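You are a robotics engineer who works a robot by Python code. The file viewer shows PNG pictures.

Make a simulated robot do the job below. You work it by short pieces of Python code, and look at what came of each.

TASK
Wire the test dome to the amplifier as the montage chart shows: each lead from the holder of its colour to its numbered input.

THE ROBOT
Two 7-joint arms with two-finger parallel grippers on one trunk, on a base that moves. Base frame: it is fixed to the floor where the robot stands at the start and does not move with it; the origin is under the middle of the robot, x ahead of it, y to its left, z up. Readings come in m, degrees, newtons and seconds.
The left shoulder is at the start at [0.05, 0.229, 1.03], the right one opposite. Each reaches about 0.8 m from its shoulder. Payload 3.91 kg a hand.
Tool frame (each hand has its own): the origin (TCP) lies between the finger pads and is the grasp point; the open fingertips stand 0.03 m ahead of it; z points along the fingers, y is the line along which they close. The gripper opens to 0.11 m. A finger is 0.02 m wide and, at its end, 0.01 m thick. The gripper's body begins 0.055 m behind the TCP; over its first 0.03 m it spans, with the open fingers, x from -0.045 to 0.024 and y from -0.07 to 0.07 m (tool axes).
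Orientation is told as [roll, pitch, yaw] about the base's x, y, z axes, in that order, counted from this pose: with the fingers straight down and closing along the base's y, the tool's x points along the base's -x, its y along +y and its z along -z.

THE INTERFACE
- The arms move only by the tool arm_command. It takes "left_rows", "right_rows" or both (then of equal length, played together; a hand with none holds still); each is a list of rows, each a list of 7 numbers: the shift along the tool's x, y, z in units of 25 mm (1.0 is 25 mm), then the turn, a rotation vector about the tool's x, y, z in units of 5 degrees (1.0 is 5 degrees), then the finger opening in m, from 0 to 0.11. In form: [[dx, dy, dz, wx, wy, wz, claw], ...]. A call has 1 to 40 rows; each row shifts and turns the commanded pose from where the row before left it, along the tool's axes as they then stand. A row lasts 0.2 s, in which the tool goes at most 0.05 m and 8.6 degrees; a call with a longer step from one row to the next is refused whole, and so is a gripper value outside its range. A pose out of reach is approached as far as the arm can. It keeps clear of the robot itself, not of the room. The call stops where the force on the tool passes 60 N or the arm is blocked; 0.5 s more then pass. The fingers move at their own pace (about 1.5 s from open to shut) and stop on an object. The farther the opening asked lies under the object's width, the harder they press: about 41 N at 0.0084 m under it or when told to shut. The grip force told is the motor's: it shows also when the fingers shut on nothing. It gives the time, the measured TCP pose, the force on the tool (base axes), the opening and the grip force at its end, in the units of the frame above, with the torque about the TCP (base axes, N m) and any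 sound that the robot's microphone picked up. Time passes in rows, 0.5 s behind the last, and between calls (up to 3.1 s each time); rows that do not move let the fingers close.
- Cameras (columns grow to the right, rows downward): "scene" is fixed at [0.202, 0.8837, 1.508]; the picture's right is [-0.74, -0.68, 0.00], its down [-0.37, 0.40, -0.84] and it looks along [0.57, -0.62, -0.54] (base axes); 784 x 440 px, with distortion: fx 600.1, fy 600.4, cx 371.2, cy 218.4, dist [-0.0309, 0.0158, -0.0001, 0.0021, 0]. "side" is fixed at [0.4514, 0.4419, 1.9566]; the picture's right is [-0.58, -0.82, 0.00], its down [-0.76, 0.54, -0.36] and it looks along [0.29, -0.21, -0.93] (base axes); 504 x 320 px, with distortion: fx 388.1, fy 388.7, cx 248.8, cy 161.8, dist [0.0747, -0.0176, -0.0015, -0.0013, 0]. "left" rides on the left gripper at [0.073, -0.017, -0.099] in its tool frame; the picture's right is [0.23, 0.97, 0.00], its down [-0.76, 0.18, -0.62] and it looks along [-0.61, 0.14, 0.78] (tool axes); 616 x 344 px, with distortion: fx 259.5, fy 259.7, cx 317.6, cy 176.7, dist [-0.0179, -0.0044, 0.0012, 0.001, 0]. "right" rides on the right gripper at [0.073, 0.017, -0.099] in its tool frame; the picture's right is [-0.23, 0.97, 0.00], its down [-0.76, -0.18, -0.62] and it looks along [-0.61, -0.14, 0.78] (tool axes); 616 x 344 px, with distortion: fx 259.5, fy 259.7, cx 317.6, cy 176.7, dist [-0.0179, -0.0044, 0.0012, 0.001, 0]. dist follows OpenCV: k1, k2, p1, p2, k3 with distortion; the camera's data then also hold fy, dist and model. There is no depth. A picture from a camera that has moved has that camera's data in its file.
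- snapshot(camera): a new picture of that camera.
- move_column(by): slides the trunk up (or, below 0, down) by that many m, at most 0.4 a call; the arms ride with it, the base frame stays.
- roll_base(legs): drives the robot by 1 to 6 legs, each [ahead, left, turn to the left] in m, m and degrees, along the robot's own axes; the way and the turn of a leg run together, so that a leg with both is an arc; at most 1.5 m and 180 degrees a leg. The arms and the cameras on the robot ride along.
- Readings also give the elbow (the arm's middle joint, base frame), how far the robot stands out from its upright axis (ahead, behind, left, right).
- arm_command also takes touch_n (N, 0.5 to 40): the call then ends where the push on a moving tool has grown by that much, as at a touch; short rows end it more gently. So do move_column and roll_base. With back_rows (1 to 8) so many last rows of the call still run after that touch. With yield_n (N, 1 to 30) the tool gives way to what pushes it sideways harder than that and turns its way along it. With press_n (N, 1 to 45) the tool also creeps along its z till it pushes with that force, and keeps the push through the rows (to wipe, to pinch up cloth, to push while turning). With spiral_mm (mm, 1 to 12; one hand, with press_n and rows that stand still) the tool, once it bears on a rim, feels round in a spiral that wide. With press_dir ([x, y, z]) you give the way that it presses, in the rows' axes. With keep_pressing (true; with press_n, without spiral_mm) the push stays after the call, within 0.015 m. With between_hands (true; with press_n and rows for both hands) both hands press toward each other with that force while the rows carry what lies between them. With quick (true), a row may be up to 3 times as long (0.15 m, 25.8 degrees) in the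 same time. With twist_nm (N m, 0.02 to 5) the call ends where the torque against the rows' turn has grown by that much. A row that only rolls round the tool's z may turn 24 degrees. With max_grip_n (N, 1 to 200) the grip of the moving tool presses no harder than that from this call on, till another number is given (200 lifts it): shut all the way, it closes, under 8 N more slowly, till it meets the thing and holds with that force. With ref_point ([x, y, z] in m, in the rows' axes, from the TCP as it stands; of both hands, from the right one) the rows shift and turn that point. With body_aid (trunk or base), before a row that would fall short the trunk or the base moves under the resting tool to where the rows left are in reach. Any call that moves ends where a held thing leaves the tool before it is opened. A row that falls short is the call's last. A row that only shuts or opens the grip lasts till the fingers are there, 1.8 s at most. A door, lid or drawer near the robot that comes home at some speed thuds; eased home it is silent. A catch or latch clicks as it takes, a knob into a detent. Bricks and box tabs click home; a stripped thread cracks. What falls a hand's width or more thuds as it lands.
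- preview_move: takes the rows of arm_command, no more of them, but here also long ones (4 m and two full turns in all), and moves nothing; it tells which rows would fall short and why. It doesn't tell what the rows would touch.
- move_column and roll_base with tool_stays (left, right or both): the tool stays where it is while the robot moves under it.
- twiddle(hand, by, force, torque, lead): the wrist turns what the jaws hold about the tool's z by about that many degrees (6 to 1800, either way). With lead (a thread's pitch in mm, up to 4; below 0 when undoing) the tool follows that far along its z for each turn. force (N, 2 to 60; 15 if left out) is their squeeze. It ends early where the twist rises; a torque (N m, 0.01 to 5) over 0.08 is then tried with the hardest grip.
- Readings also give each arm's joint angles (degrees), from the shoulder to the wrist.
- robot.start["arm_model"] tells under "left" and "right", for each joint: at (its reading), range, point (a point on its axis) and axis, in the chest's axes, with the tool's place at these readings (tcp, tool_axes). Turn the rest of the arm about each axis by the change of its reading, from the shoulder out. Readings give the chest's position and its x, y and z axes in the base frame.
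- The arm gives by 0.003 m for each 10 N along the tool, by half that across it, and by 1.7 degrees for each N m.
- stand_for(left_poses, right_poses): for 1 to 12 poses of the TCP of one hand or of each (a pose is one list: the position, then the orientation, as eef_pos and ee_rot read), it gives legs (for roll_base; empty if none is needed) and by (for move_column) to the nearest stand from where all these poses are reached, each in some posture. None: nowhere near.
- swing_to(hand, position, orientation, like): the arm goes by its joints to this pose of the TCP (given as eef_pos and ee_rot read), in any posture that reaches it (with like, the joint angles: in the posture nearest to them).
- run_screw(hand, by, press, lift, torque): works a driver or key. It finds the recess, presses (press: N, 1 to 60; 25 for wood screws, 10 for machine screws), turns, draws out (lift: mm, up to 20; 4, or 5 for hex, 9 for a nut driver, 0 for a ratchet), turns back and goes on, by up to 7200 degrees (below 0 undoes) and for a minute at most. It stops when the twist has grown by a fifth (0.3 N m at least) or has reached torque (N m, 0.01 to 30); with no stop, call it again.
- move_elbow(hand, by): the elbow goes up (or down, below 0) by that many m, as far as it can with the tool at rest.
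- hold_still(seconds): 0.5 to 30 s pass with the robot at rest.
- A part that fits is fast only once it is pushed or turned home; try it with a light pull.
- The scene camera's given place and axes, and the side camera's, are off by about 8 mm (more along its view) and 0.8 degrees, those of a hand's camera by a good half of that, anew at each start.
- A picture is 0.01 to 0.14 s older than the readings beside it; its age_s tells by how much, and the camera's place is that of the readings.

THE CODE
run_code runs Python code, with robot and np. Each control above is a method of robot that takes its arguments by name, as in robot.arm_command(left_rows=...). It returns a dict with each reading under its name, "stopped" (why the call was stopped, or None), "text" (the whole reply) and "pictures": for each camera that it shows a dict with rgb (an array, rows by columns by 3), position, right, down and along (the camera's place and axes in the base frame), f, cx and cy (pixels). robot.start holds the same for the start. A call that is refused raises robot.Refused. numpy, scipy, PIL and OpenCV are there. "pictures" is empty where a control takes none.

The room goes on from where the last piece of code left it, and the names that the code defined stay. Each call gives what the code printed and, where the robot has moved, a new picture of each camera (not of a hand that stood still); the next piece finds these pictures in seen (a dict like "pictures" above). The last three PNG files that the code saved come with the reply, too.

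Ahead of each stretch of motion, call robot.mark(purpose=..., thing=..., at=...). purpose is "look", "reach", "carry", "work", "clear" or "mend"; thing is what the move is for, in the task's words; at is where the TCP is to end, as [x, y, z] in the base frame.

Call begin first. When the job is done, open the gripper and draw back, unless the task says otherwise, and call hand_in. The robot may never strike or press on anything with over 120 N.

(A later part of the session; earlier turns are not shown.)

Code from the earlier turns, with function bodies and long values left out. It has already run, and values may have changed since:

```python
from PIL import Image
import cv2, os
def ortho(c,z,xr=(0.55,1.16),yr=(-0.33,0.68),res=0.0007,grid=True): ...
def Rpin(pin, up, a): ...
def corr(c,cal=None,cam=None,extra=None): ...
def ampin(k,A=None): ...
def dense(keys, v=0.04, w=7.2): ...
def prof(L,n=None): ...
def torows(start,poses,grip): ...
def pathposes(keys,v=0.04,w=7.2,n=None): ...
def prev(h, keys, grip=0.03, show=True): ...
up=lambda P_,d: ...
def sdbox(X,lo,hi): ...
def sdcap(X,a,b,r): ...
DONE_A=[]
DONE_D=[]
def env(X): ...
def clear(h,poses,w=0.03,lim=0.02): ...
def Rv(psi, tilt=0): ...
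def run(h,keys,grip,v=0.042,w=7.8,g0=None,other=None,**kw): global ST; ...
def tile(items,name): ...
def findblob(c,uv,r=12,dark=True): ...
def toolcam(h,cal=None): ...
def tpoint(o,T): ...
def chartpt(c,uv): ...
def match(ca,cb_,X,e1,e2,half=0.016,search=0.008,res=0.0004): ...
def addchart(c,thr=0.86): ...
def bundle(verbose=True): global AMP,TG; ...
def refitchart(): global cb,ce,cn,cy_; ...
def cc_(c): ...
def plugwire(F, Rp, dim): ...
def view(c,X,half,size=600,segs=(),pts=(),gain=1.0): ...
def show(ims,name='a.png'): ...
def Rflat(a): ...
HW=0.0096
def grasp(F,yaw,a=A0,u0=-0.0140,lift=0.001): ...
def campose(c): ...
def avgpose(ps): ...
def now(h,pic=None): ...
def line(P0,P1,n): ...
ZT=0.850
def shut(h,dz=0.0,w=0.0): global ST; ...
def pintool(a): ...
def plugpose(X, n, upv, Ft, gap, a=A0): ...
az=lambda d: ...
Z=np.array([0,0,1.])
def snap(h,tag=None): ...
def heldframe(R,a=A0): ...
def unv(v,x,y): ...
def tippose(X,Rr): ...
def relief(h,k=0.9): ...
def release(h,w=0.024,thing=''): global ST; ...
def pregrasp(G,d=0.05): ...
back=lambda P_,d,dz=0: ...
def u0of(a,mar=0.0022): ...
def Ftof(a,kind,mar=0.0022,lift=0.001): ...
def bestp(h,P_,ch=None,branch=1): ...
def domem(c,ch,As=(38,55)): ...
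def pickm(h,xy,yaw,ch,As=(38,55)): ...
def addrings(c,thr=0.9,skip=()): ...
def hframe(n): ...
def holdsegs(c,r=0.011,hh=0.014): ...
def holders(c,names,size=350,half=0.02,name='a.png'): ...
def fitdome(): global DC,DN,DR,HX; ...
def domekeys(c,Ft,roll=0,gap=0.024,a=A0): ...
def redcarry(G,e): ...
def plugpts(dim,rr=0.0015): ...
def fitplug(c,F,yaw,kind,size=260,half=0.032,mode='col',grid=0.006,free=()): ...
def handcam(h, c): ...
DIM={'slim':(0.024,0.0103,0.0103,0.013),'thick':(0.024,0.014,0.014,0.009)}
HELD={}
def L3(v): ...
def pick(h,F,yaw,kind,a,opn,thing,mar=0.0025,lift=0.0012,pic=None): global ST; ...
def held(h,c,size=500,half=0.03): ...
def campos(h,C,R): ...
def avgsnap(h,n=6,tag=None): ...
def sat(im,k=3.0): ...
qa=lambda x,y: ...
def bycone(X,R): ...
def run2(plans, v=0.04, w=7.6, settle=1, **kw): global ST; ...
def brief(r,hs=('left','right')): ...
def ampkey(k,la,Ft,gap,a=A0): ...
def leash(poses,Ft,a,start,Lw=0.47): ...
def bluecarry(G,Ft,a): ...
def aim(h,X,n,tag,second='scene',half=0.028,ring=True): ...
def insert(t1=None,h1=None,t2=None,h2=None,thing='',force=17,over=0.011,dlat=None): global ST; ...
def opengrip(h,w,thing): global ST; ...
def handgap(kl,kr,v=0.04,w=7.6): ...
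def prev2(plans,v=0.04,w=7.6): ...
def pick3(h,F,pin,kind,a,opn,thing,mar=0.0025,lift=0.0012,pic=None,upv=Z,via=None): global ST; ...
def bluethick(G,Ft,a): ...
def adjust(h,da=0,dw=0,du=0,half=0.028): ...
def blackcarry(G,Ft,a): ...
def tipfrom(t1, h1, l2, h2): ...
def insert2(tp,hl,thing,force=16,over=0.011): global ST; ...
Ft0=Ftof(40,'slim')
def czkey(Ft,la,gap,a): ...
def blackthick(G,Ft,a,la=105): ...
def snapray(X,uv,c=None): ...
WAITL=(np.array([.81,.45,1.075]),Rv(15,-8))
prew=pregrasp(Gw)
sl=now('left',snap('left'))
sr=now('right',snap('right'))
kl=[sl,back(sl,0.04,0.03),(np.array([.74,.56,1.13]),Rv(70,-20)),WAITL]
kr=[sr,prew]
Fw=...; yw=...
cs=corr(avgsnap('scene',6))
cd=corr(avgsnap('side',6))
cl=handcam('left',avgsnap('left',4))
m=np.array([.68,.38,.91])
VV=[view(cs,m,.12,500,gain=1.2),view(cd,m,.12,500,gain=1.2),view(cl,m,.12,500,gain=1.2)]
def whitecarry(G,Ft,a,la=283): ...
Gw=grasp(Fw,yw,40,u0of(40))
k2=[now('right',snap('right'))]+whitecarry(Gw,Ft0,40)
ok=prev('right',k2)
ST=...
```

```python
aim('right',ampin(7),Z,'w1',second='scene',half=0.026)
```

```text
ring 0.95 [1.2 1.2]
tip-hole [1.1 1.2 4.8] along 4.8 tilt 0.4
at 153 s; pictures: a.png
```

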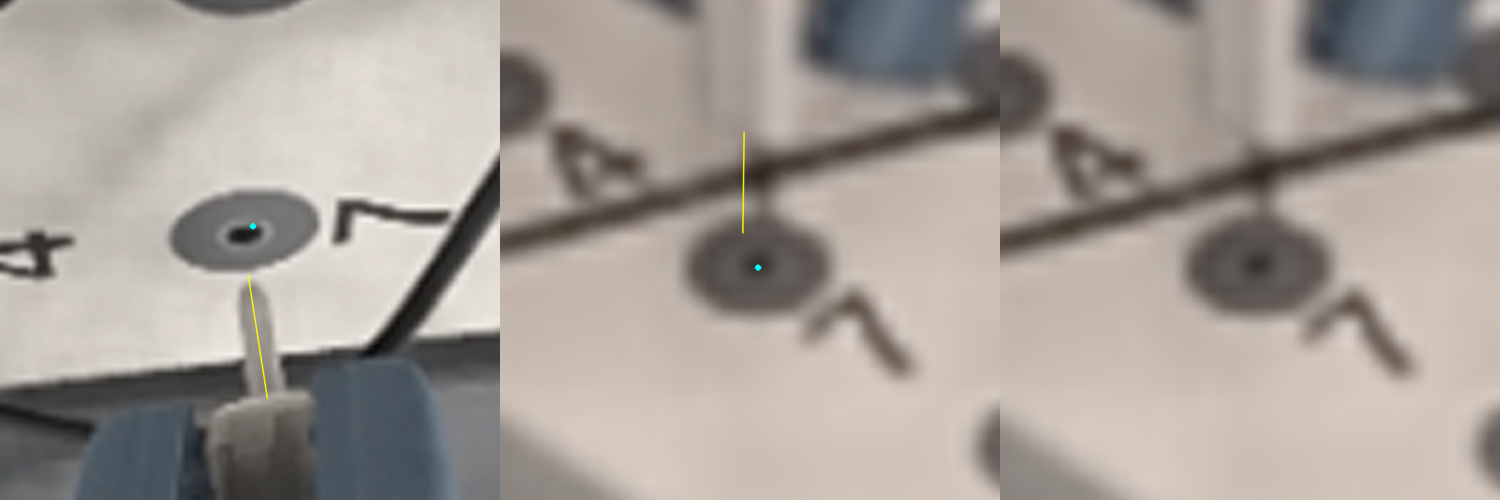

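```python
tp,hl=tipfrom((251,282),(244,232),(259,150,261,210),(258,266))
insert2(tp,hl,"white lead's slim plug into input 7")
```

```text
tip vs model u,v,w [-1.7  0.4  1.3] own shift [-0.9 -0.3 -0.4]
shift [-0.1  0.6  0. ] gap 6.1
t 157.4 stop: stopped in row 17 (right hand): the force on the tool changed by as much as was asked; the heard: snap
  right [0.6666, 0.3465, 0.9258] F [-1.0, -1.6, 4.1] w 0.0108 q [75, -3, -103, 82, 74, -35, 3]
depth 13.0 side [-1.1  0.1  0. ]
at 158 s; pictures: scene, right, side, a.png
```

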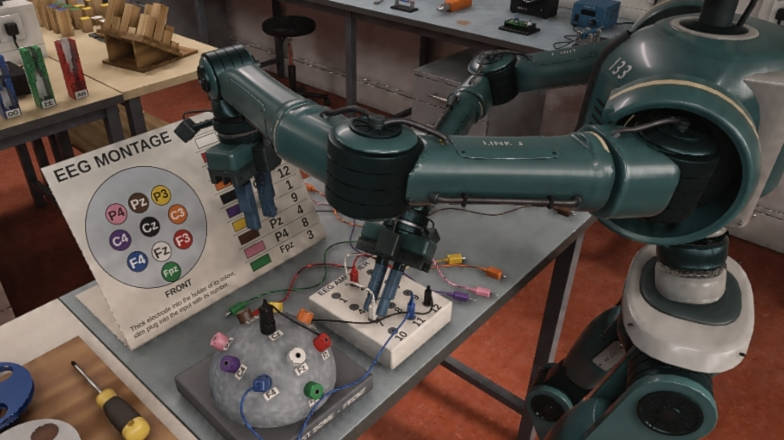

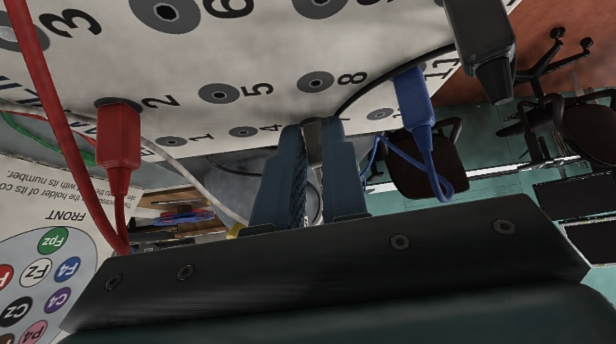

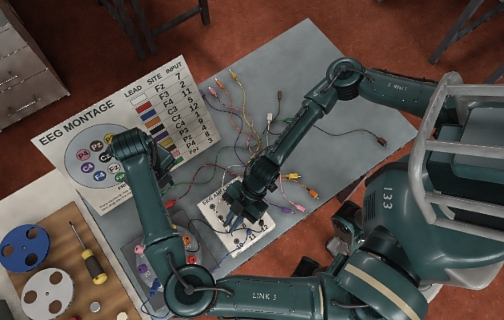

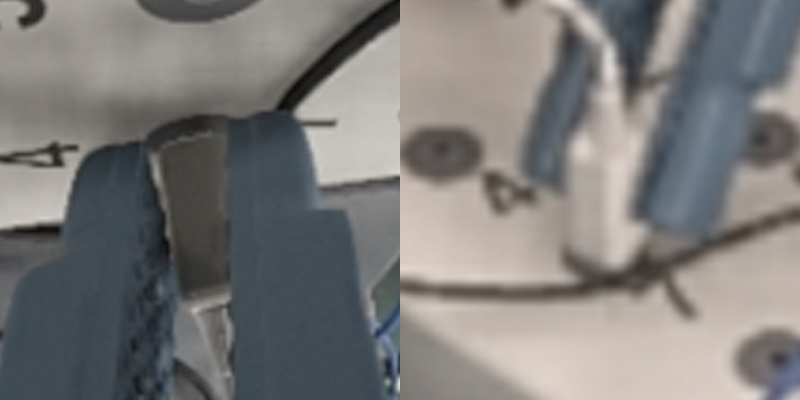

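```python
DONE_A.append(7)
sr=now('right',snap('right'))
kr=[sr,back(sr,0.045,0.025),(np.array([.74,.17,1.09]),Rv(295,-15)),(np.array([.86,-.10,1.09]),Rv(345,35))]
print(clear('right',pathposes(kr),0.022,.02))
if prev('right',kr):
    opengrip('right',0.021,"white lead's slim plug");kr[0]=now('right',snap('right'))
    run2({'right':(kr,([0,.3,.6,1],[.021,.021,.026,.026]))})
    cd=corr(avgsnap('side',6));Image.fromarray(ortho(cd,ZT+.004,(0.56,1.14),(-0.22,0.52),0.0006,0.05)).save('a.png')
```

```text
tip-aplug 3@0 fing-aplug 17@0 tip-amp 20@0
rows 19 | own: margin 14 step 7 end [ 115.   55. -115.  129.   65.  -87.  -75.] | every row is in reach
t 158.2 stop:  heard: None
  right [0.6659, 0.3454, 0.926] F [-0.8, 0.3, 0.1] w 0.0206 q [75, -3, -103, 83, 74, -36, 4]
t 162.2 stop:  heard: None
  right [0.8603, -0.0987, 1.0902] F [0.2, 0.6, -0.3] w 0.0258 q [113, 55, -112, 128, 64, -87, -75]
right off [0.3 1.3 0.2] 0.35 rows 19
at 162 s; pictures: scene, right, side, a.png
```

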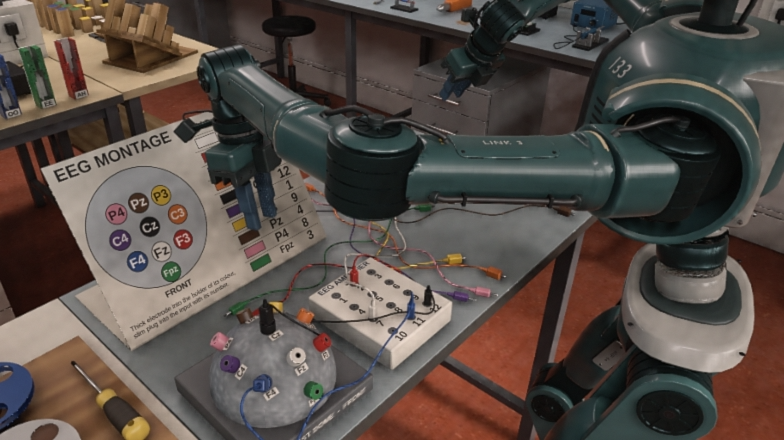

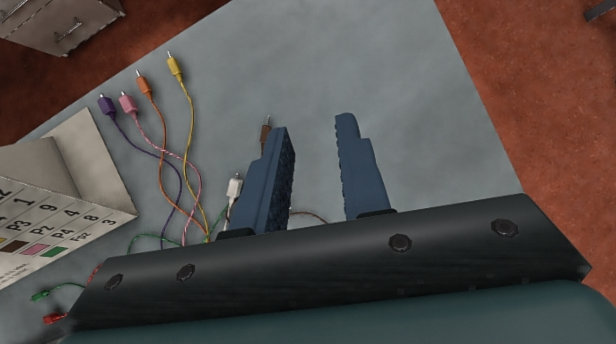

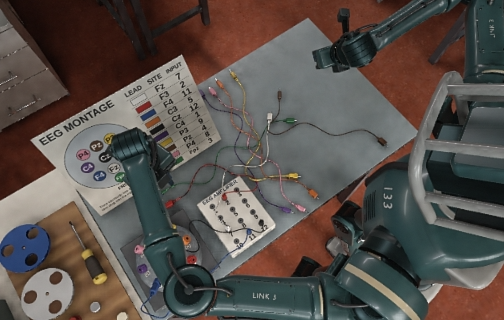

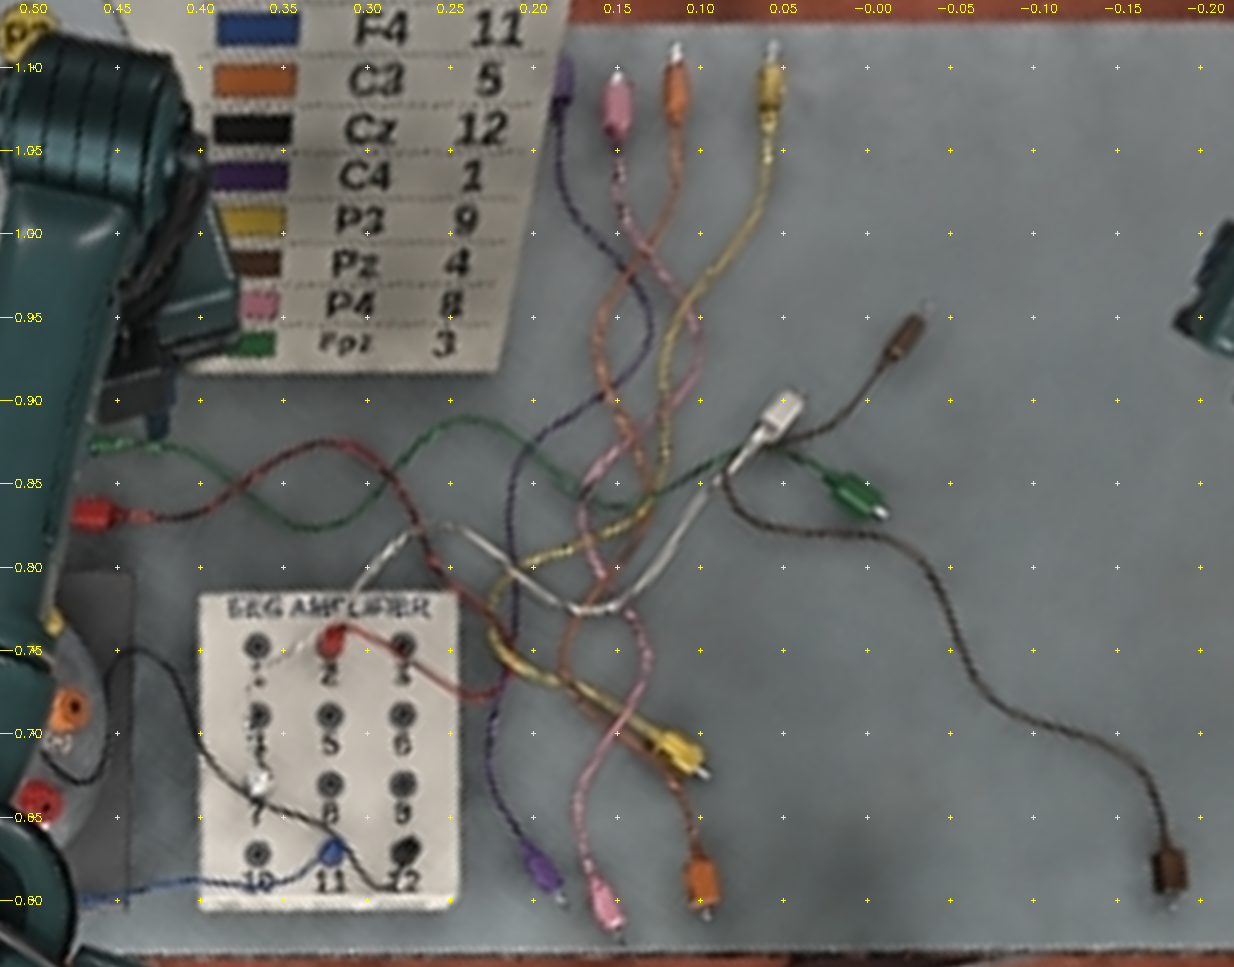

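```python
cr=handcam('right',avgsnap('right',6));cs=corr(avgsnap('scene',8));cl=handcam('left',avgsnap('left',6))
m=np.array([.865,.06,.856]);show([view(cr,m,.06,500,gain=1.3),view(cd,m,.06,500,gain=1.3),view(cs,m,.06,500,gain=1.3)])
m=np.array([.80,.26,.87]);show([view(cl,m,.09,500,gain=1.3),view(cs,m,.09,500,gain=1.3),view(cd,m,.09,500,gain=1.3)],'b.png')
```

```text
at 162 s; pictures: a.png, b.png
```

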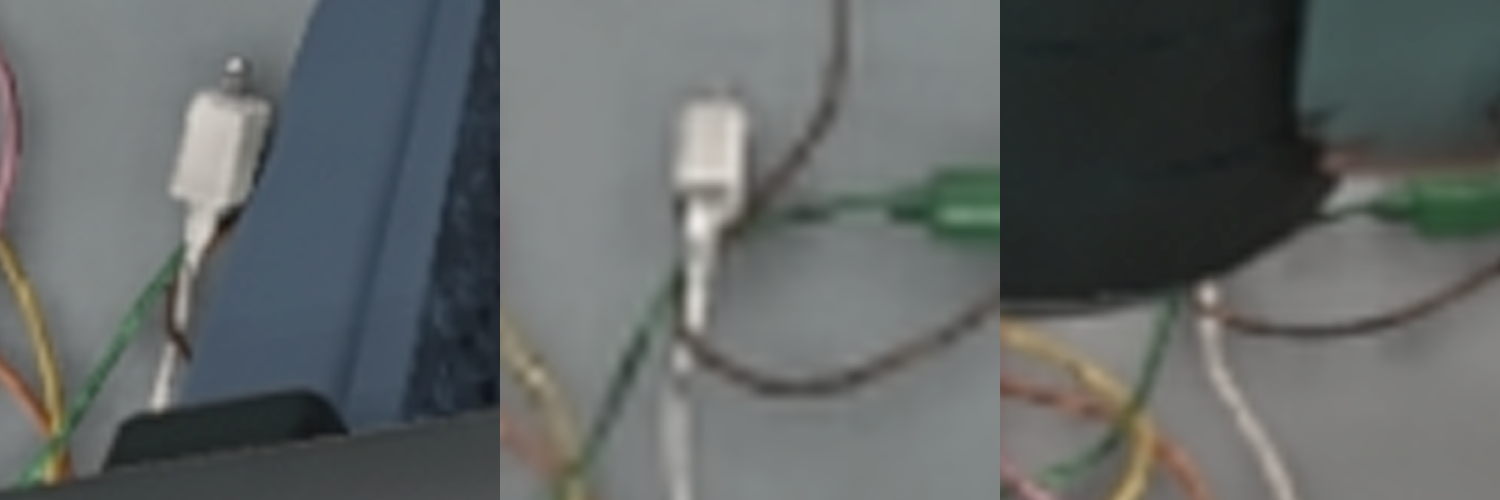

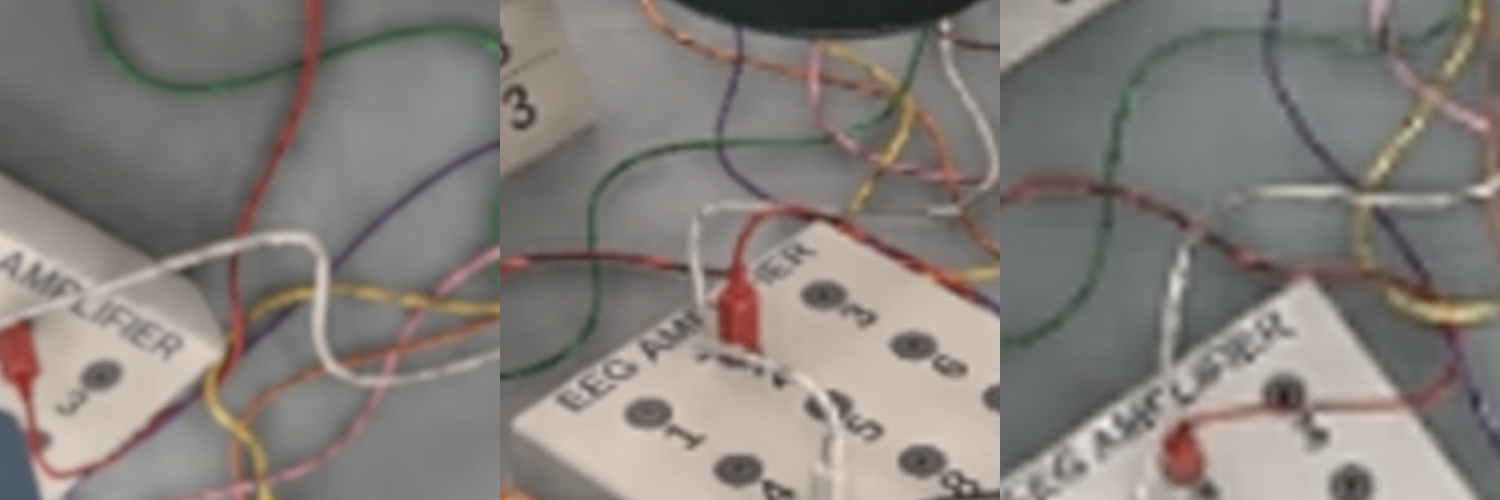

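```python
Fw,yw,v=fitplug(cr,[.903,.040],-42,'thick',mode='lum',grid=0.005)
Gw=grasp(Fw,yw,48,u0of(48),0.004);prew=pregrasp(Gw)
kr=[now('right',snap('right')),prew]
if prev('right',kr+[Gw]):
    robot.mark(purpose='mend',thing="white lead's electrode, hooked in the brown wire",at=L3(Gw[0]))
    run2({'right':(kr,0.026)},v=0.03)
    cr=handcam('right',avgsnap('right',3));Fw,yw,v2=fitplug(cr,Fw,yw,'thick',mode='lum',grid=0.004)
    show([v,v2,view(cr,Fw-0.012*az(yw),.032,500)])
```

```text
fit [0.8998 0.0499 0.857 ] yaw -37.9 moved [-3.2  9.9  0. ] 
rows 10 | own: margin 22 step 8 end [  85.    6. -122.   83.   59.  -89.  -38.] | every row is in reach
t 164.7 stop:  heard: None
  right [0.8637, 0.0783, 0.9338] F [0.0, 0.8, -0.9] w 0.0258 q [87, 8, -114, 88, 59, -96, -39]
right off [ 0.9 -0.4  1.1] 0.37 rows 11
fit [0.9004 0.0458 0.857 ] yaw -41.1 moved [ 0.6 -4.1  0. ]
at 165 s; pictures: scene, right, side, a.png
```

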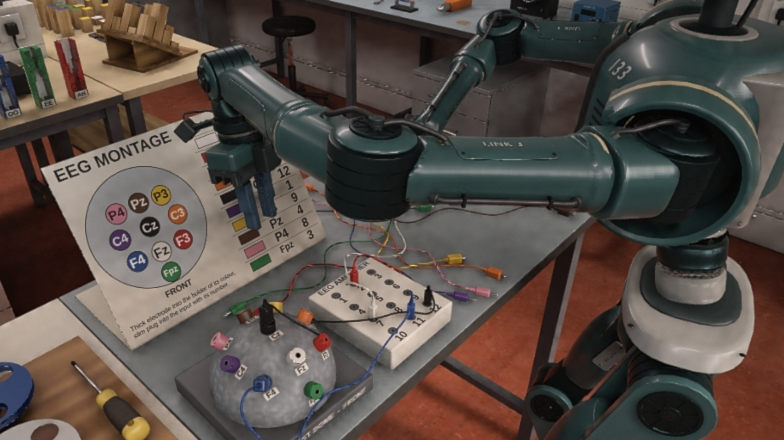

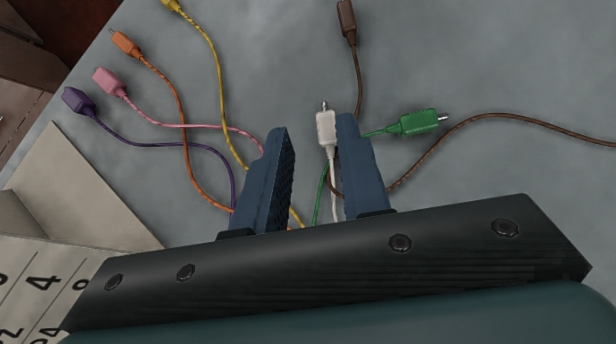

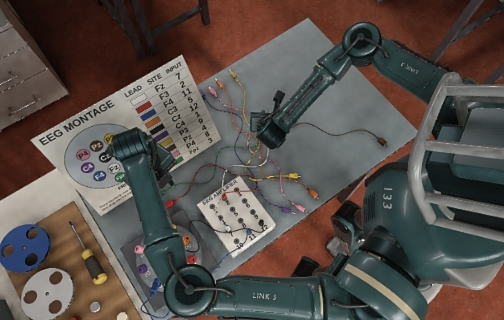

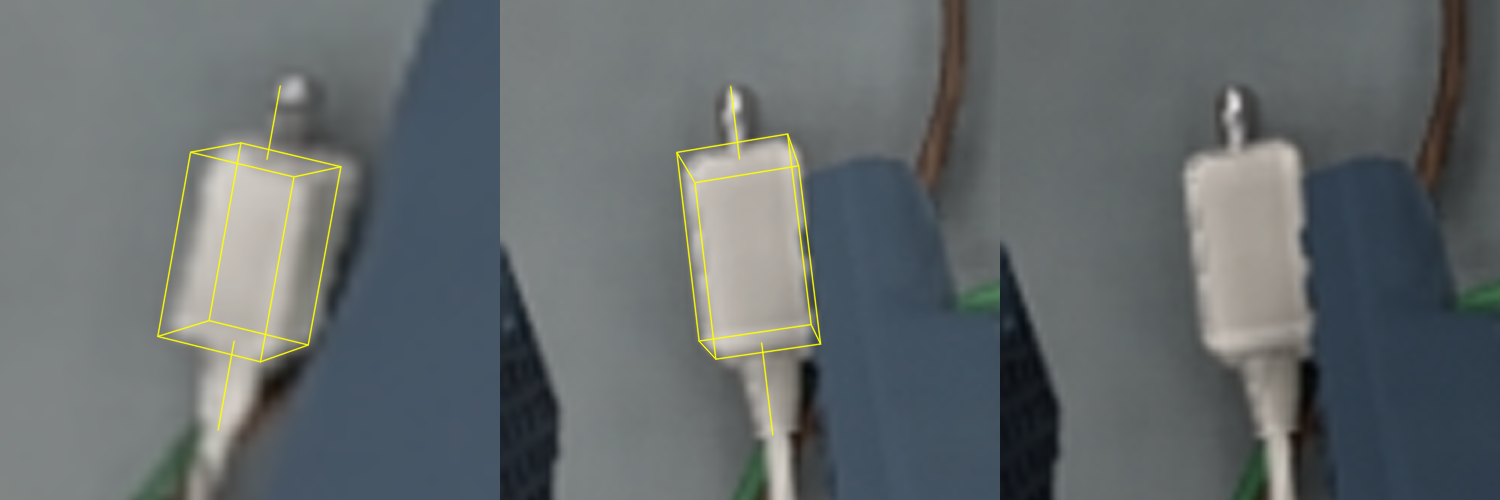

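```python
import inspect
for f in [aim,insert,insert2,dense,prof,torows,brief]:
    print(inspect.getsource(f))
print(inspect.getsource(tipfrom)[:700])
cs=corr(avgsnap('side',6));cc_=corr(avgsnap('scene',6));cr=avgsnap('right',4)
Image.fromarray(ortho(cs,ZT+0.003,res=0.0008)).save('o.png')
Image.fromarray(cv2.resize(cc_['rgb'],None,fx=2,fy=2,interpolation=cv2.INTER_CUBIC)).save('s.png')
Image.fromarray(cv2.resize(cr['rgb'],None,fx=2.4,fy=2.4,interpolation=cv2.INTER_CUBIC)).save('r.png')
```

```text
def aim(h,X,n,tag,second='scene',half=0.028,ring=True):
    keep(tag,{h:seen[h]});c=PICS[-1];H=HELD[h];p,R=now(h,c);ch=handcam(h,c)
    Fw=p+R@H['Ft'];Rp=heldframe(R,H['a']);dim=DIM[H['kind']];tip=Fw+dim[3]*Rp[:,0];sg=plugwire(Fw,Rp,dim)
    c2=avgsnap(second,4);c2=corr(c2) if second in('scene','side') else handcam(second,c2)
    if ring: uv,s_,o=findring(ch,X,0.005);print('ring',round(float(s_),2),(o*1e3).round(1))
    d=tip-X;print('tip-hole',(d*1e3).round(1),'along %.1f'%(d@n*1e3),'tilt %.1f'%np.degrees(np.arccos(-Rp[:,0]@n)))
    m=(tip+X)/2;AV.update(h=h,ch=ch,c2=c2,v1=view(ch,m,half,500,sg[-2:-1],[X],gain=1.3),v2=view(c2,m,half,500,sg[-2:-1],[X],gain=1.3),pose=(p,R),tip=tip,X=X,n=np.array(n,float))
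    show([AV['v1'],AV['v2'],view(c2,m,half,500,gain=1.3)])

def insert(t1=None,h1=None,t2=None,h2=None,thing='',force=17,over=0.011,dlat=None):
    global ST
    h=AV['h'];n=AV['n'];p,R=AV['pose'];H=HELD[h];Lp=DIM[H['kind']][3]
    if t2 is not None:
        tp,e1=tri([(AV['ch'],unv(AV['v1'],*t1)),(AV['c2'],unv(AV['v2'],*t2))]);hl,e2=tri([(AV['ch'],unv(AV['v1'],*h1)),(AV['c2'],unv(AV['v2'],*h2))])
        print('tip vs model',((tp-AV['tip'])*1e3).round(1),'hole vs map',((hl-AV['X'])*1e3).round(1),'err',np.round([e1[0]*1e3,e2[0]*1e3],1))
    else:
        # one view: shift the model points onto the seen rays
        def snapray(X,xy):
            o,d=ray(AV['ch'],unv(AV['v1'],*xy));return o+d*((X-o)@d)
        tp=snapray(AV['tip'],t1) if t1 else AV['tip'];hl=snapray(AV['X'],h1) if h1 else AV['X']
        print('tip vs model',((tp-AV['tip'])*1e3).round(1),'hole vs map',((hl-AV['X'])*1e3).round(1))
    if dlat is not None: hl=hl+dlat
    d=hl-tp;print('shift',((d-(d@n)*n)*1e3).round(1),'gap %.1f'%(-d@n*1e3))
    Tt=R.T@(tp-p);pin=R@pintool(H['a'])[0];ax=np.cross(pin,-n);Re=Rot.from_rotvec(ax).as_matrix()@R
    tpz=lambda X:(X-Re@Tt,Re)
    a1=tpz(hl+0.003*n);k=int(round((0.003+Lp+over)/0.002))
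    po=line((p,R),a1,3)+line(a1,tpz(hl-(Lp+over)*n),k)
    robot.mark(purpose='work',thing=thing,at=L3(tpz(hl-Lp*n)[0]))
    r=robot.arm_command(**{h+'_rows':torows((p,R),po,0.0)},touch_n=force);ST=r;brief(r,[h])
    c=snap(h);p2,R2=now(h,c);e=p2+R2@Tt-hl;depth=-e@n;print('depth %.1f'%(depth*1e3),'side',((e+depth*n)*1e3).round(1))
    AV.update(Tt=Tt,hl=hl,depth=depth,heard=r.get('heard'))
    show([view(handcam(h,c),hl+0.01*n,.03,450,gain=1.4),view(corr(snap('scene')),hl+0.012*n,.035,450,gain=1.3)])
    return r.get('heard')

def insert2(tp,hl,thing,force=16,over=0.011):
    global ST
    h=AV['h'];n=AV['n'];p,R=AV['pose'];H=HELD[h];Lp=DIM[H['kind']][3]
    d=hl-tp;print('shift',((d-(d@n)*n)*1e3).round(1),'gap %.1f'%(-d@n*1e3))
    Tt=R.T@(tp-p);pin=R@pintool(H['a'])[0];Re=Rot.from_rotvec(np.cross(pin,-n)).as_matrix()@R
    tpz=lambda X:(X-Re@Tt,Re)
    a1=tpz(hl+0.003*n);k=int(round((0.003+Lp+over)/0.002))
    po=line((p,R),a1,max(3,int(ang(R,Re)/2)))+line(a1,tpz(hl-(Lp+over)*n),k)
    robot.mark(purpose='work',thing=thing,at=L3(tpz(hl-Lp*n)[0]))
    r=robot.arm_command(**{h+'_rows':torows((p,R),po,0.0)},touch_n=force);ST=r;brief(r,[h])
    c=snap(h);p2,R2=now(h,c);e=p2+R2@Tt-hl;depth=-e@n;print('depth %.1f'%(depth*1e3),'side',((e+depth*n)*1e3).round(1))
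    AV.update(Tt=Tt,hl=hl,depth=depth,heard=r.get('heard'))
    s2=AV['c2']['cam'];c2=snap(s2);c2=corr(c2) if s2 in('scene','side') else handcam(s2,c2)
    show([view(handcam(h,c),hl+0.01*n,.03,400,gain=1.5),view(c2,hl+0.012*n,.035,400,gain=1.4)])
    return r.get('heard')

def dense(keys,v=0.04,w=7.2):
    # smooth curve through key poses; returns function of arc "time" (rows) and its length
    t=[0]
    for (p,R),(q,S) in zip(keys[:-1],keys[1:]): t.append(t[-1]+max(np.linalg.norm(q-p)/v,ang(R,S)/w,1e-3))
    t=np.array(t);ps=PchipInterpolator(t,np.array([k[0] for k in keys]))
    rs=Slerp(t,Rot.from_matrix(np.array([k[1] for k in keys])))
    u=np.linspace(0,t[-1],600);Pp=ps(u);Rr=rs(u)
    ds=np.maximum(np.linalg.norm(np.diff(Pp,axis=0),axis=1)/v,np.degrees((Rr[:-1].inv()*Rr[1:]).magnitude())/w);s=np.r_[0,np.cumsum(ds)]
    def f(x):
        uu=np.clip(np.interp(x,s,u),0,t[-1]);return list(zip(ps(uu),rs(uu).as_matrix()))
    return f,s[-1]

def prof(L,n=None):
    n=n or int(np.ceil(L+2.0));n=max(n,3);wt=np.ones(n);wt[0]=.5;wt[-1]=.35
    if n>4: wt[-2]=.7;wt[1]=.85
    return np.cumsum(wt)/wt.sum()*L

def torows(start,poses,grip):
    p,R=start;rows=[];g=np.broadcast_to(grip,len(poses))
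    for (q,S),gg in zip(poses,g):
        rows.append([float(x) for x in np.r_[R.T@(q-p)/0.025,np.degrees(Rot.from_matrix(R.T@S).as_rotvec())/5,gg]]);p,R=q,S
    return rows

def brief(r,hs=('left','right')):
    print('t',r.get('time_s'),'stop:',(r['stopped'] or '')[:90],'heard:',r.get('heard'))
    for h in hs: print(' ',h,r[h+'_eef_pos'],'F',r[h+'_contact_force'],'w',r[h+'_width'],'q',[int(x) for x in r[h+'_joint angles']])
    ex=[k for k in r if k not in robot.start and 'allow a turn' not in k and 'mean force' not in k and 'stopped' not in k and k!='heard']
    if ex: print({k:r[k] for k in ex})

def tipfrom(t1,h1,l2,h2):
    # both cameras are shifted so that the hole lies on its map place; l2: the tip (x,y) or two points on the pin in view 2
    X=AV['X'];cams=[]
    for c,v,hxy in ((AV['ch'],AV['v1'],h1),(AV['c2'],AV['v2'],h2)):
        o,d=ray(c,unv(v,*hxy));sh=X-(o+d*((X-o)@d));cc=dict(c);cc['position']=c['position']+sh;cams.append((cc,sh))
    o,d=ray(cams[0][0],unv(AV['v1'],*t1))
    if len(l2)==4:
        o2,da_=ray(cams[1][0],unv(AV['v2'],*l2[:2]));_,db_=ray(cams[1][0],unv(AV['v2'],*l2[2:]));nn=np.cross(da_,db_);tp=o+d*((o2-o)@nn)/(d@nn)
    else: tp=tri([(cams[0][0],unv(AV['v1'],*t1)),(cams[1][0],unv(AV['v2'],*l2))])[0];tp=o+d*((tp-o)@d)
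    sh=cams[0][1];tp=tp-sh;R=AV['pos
at 165 s; pictures: o.png, s.png, r.png
```

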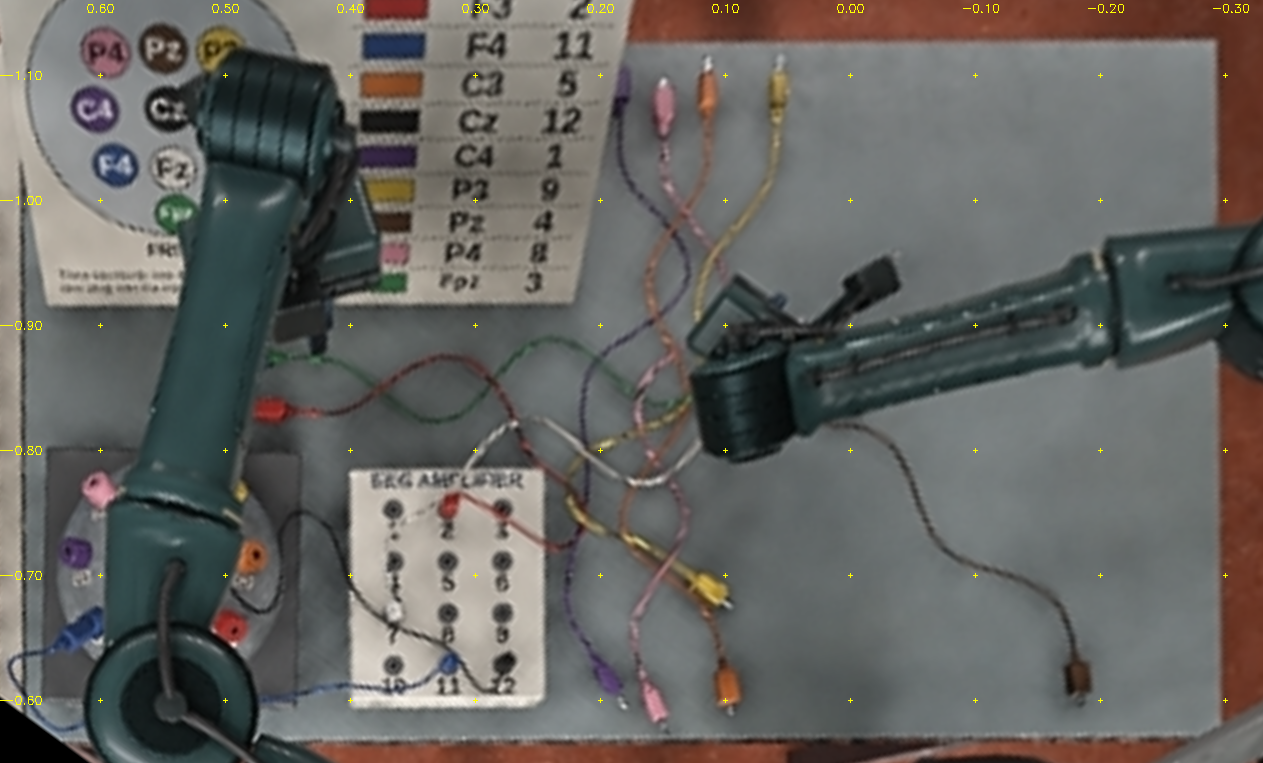

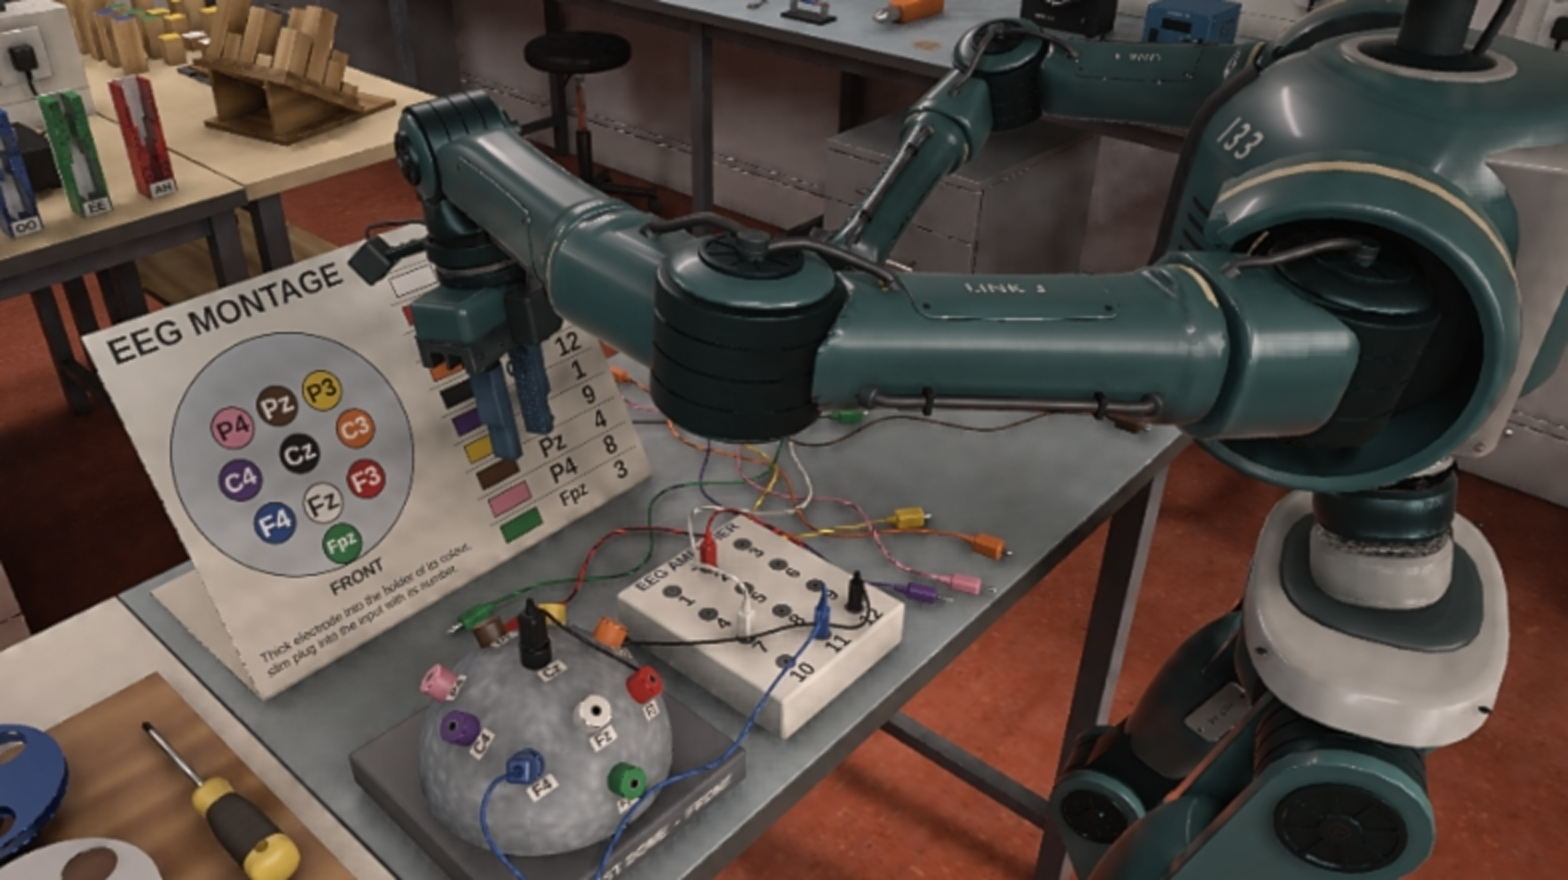

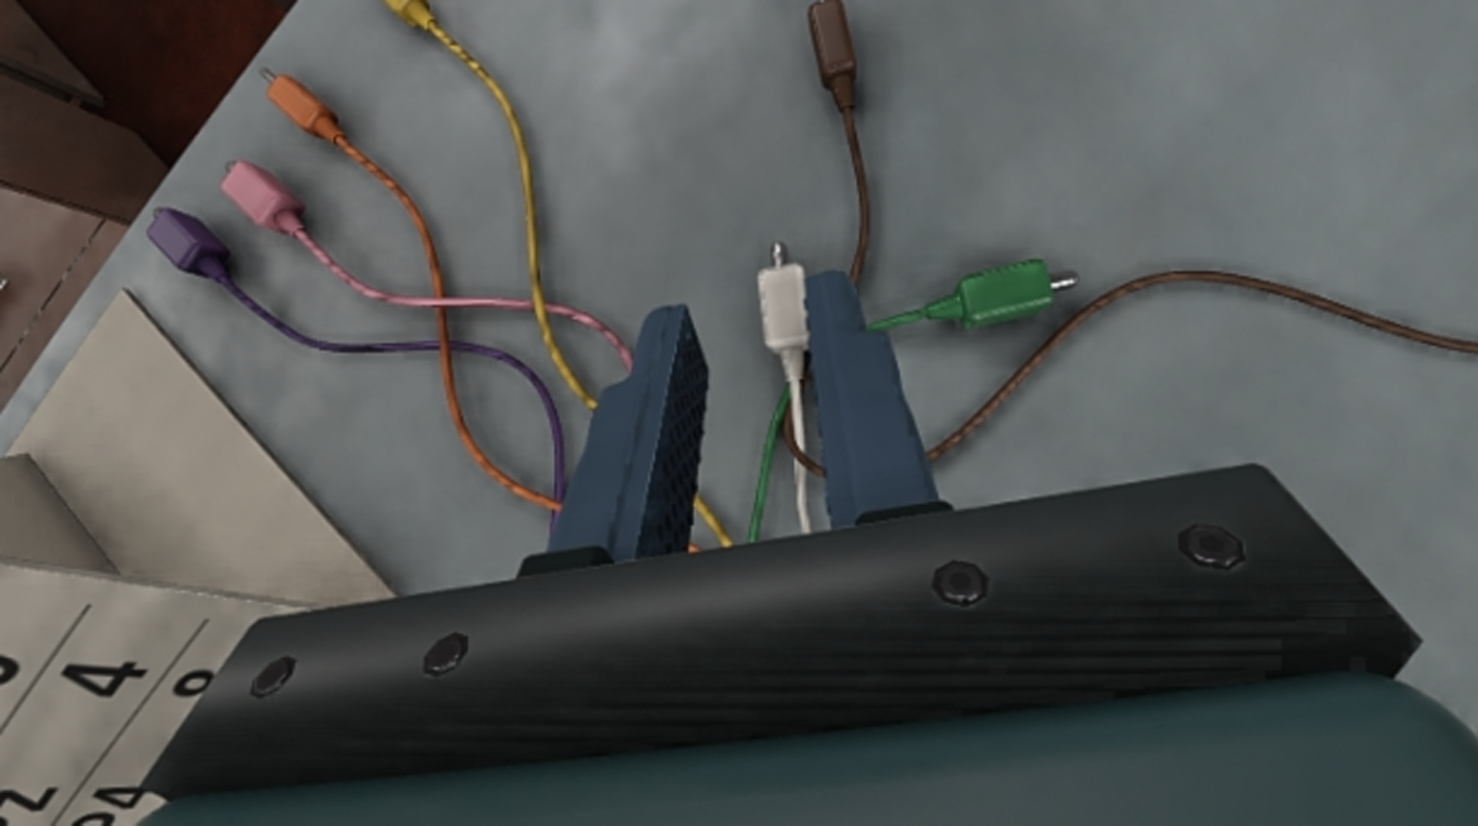

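```python
ch=handcam('right',cr)
Image.fromarray(ortho(ch,ZT+0.004,xr=(0.76,1.02),yr=(-0.14,0.16),res=0.0003,grid=0.02)).save('o.png')
print(Fw,yw,DIM,HELD.keys())
```

```text
[0.9004 0.0458 0.857 ] -41.089234423426674 {'slim': (0.024, 0.0103, 0.0103, 0.014), 'thick': (0.024, 0.014, 0.014, 0.0097)} dict_keys(['left', 'right'])
at 165 s; pictures: o.png
```

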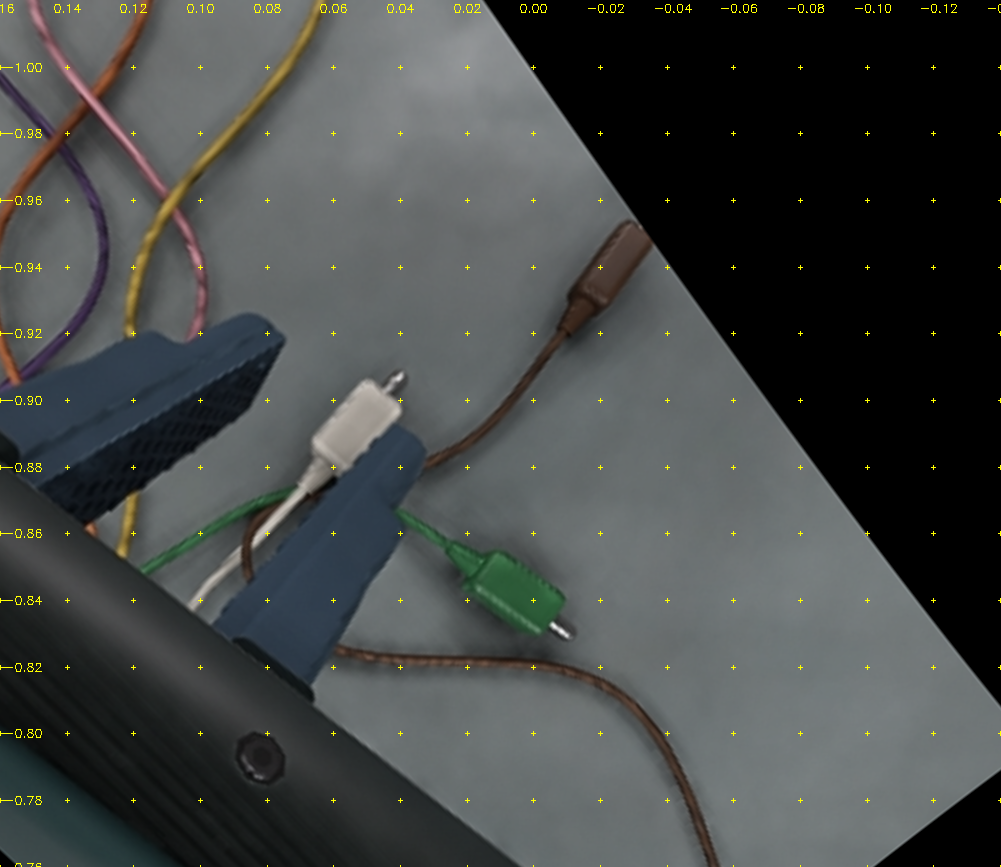

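```python
print(ST['right_joint angles'], ST['left_joint angles'])
for a in (48,60,70,80):
    G=grasp(Fw,yw,a,u0of(a,0.0025),0.004)
    G2=grasp(np.array([0.843,0.036,0.857]),-103,a,u0of(a,0.0025),0.005)
    m1,q1=bestp('right',G,None,-1);m2,q2=bestp('right',G2,None,-1)
    print(a,G[0].round(3),round(m1),None if q1 is None else q1.round(),G2[0].round(3),round(m2),None if q2 is None else q2.round())
s0=now('right',cr)
for a in (60,70):
    G=grasp(Fw,yw,a,u0of(a,0.0025),0.004);G2=grasp(np.array([0.843,0.036,0.857]),-103,a,u0of(a,0.0025),0.005)
    prev('right',[s0,up(G,0.02),G,up(G,0.02),up(G2,0.02),G2,up(G2,0.04)])
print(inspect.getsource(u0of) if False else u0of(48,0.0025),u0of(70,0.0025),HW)
```

```text
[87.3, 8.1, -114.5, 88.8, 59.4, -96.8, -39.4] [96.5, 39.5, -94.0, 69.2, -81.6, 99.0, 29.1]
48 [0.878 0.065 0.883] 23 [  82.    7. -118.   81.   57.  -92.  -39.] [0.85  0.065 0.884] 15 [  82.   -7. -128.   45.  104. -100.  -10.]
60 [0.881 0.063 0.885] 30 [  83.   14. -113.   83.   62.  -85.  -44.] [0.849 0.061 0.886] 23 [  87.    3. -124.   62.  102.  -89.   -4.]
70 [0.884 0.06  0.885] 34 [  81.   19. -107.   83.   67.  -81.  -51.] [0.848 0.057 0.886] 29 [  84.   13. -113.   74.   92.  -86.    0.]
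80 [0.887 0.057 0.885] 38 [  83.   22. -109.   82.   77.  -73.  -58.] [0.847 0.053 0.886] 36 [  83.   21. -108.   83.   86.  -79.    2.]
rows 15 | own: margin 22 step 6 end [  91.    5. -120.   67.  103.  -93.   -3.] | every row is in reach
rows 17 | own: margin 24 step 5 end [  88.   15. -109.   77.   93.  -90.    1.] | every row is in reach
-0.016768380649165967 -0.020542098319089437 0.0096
at 165 s; pictures: scene, side
```

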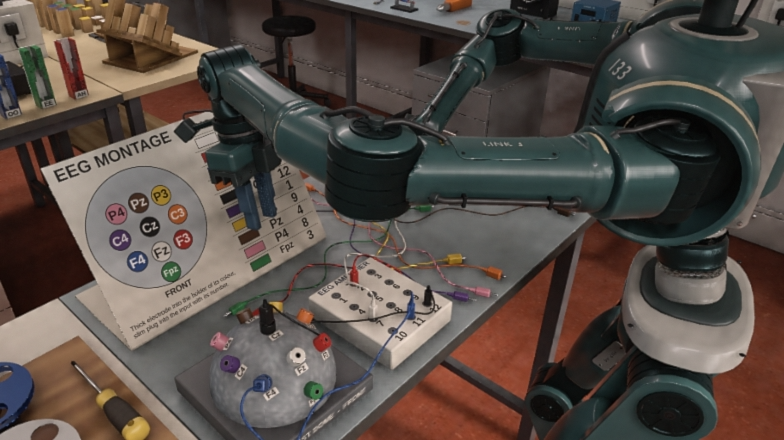

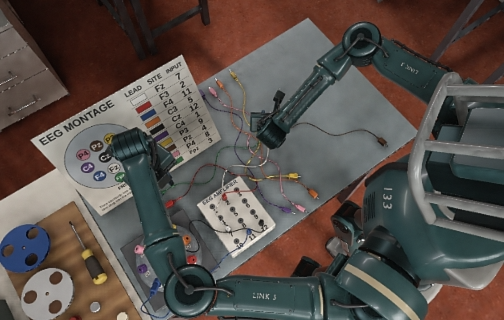

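```python
src=inspect.getsource(pick).replace("pic=None):","pic=None,purpose='reach'):").replace("purpose='reach',thing","purpose=purpose,thing")
exec(src)
ok=pick('right',Fw,yw,'thick',60,0.024,'white lead, electrode caught in the brown wire',lift=0.004,pic=cr,purpose='mend')
print(ok)
c=HELD['right']['pic'];Image.fromarray(cv2.resize(c['rgb'],None,fx=2,fy=2,interpolation=cv2.INTER_CUBIC)).save('r.png')
```

```text
clear: tip-table 4@6
t 166.9 stop:  heard: None
  right [0.8811, 0.0612, 0.8849] F [1.1, -0.5, 1.6] w 0.014 q [82, 13, -112, 83, 62, -85, -44]
Ft [ 7.6 -0.6 36.5] planned [ 8.5  0.  37. ] a 60.0
True
at 167 s; pictures: scene, right, side, r.png
```

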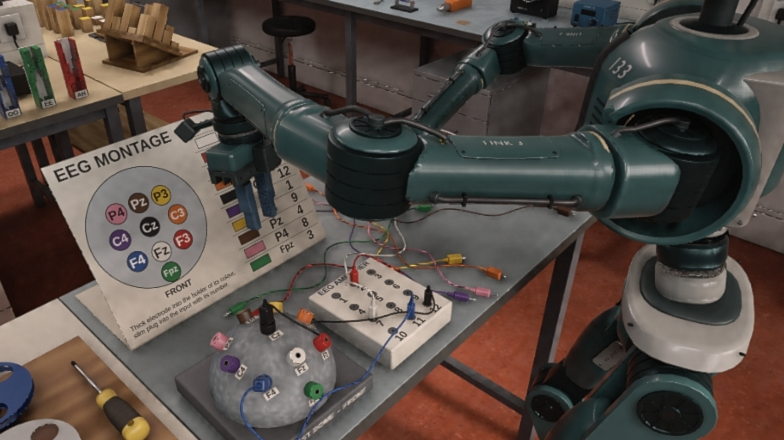

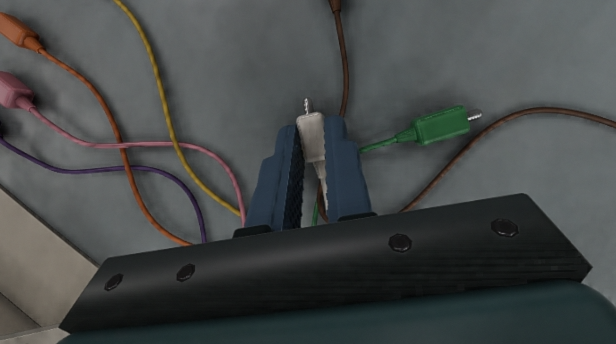

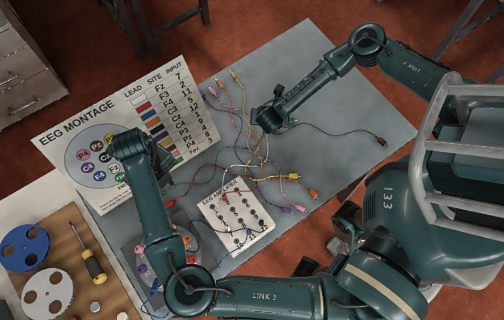

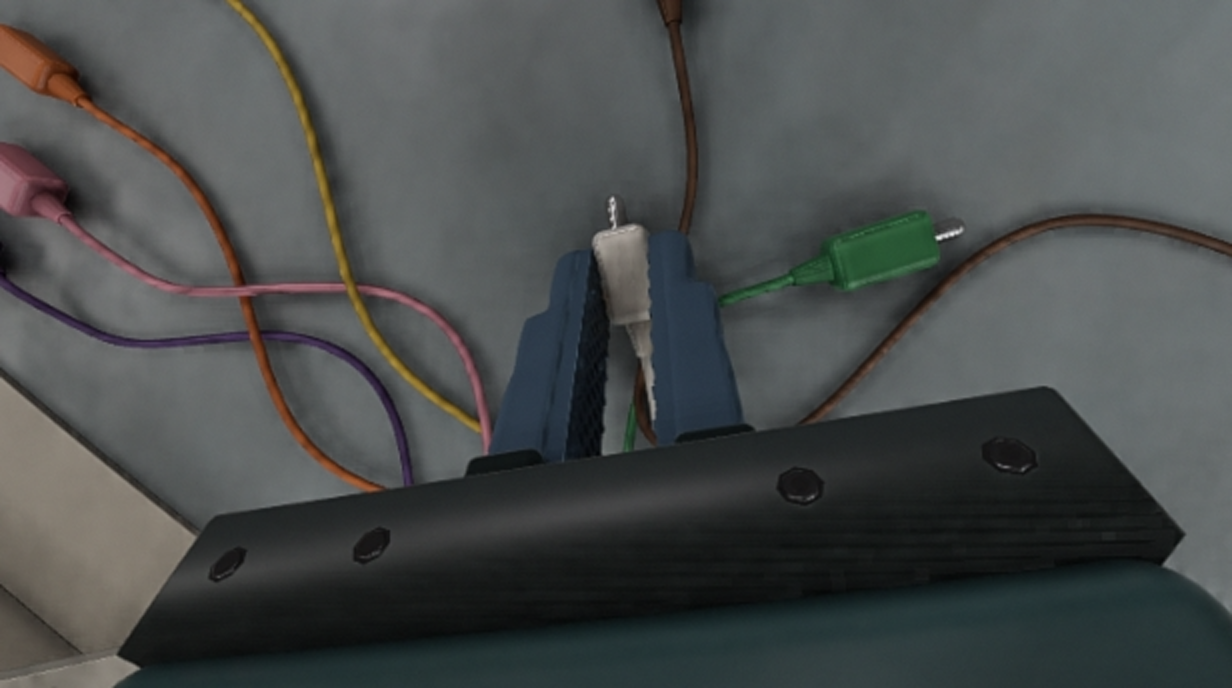

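```python
H=HELD['right'];s0=H['G']
def flat(F,yaw,dz,h='right'):
    H=HELD[h];R=Rpin(az(yaw),Z,H['a']);return np.array([F[0],F[1],ZT+DIM[H['kind']][2]/2+dz])-R@H['Ft'],R
keys=[s0,flat((0.898,0.043),-45,0.014),flat((0.873,0.031),-73,0.02),flat((0.846,0.034),-100,0.013),flat((0.844,0.035),-102,0.0012)]
print(clear('right',pathposes(keys),0.014,0.012))
if prev('right',keys,0.0):
    robot.mark(purpose='mend',thing='white lead, electrode out of the brown wire',at=L3(keys[-1][0]))
    run2({'right':(keys,0.0)},v=0.015,w=7)
c=snap('right');Image.fromarray(cv2.resize(c['rgb'],None,fx=2,fy=2,interpolation=cv2.INTER_CUBIC)).save('r.png')
```

```text
tip-table 5@10
rows 11 | own: margin 24 step 5 end [  86.    3. -121.   62.   99.  -90.   -4.] | every row is in reach
t 169.9 stop:  heard: None
  right [0.8476, 0.0596, 0.883] F [0.1, 0.6, 0.7] w 0.014 q [74, 7, -100, 62, 80, -102, -4]
right off [-1.6  0.3 -3. ] 0.43 rows 13
at 170 s; pictures: scene, right, side, r.png
```

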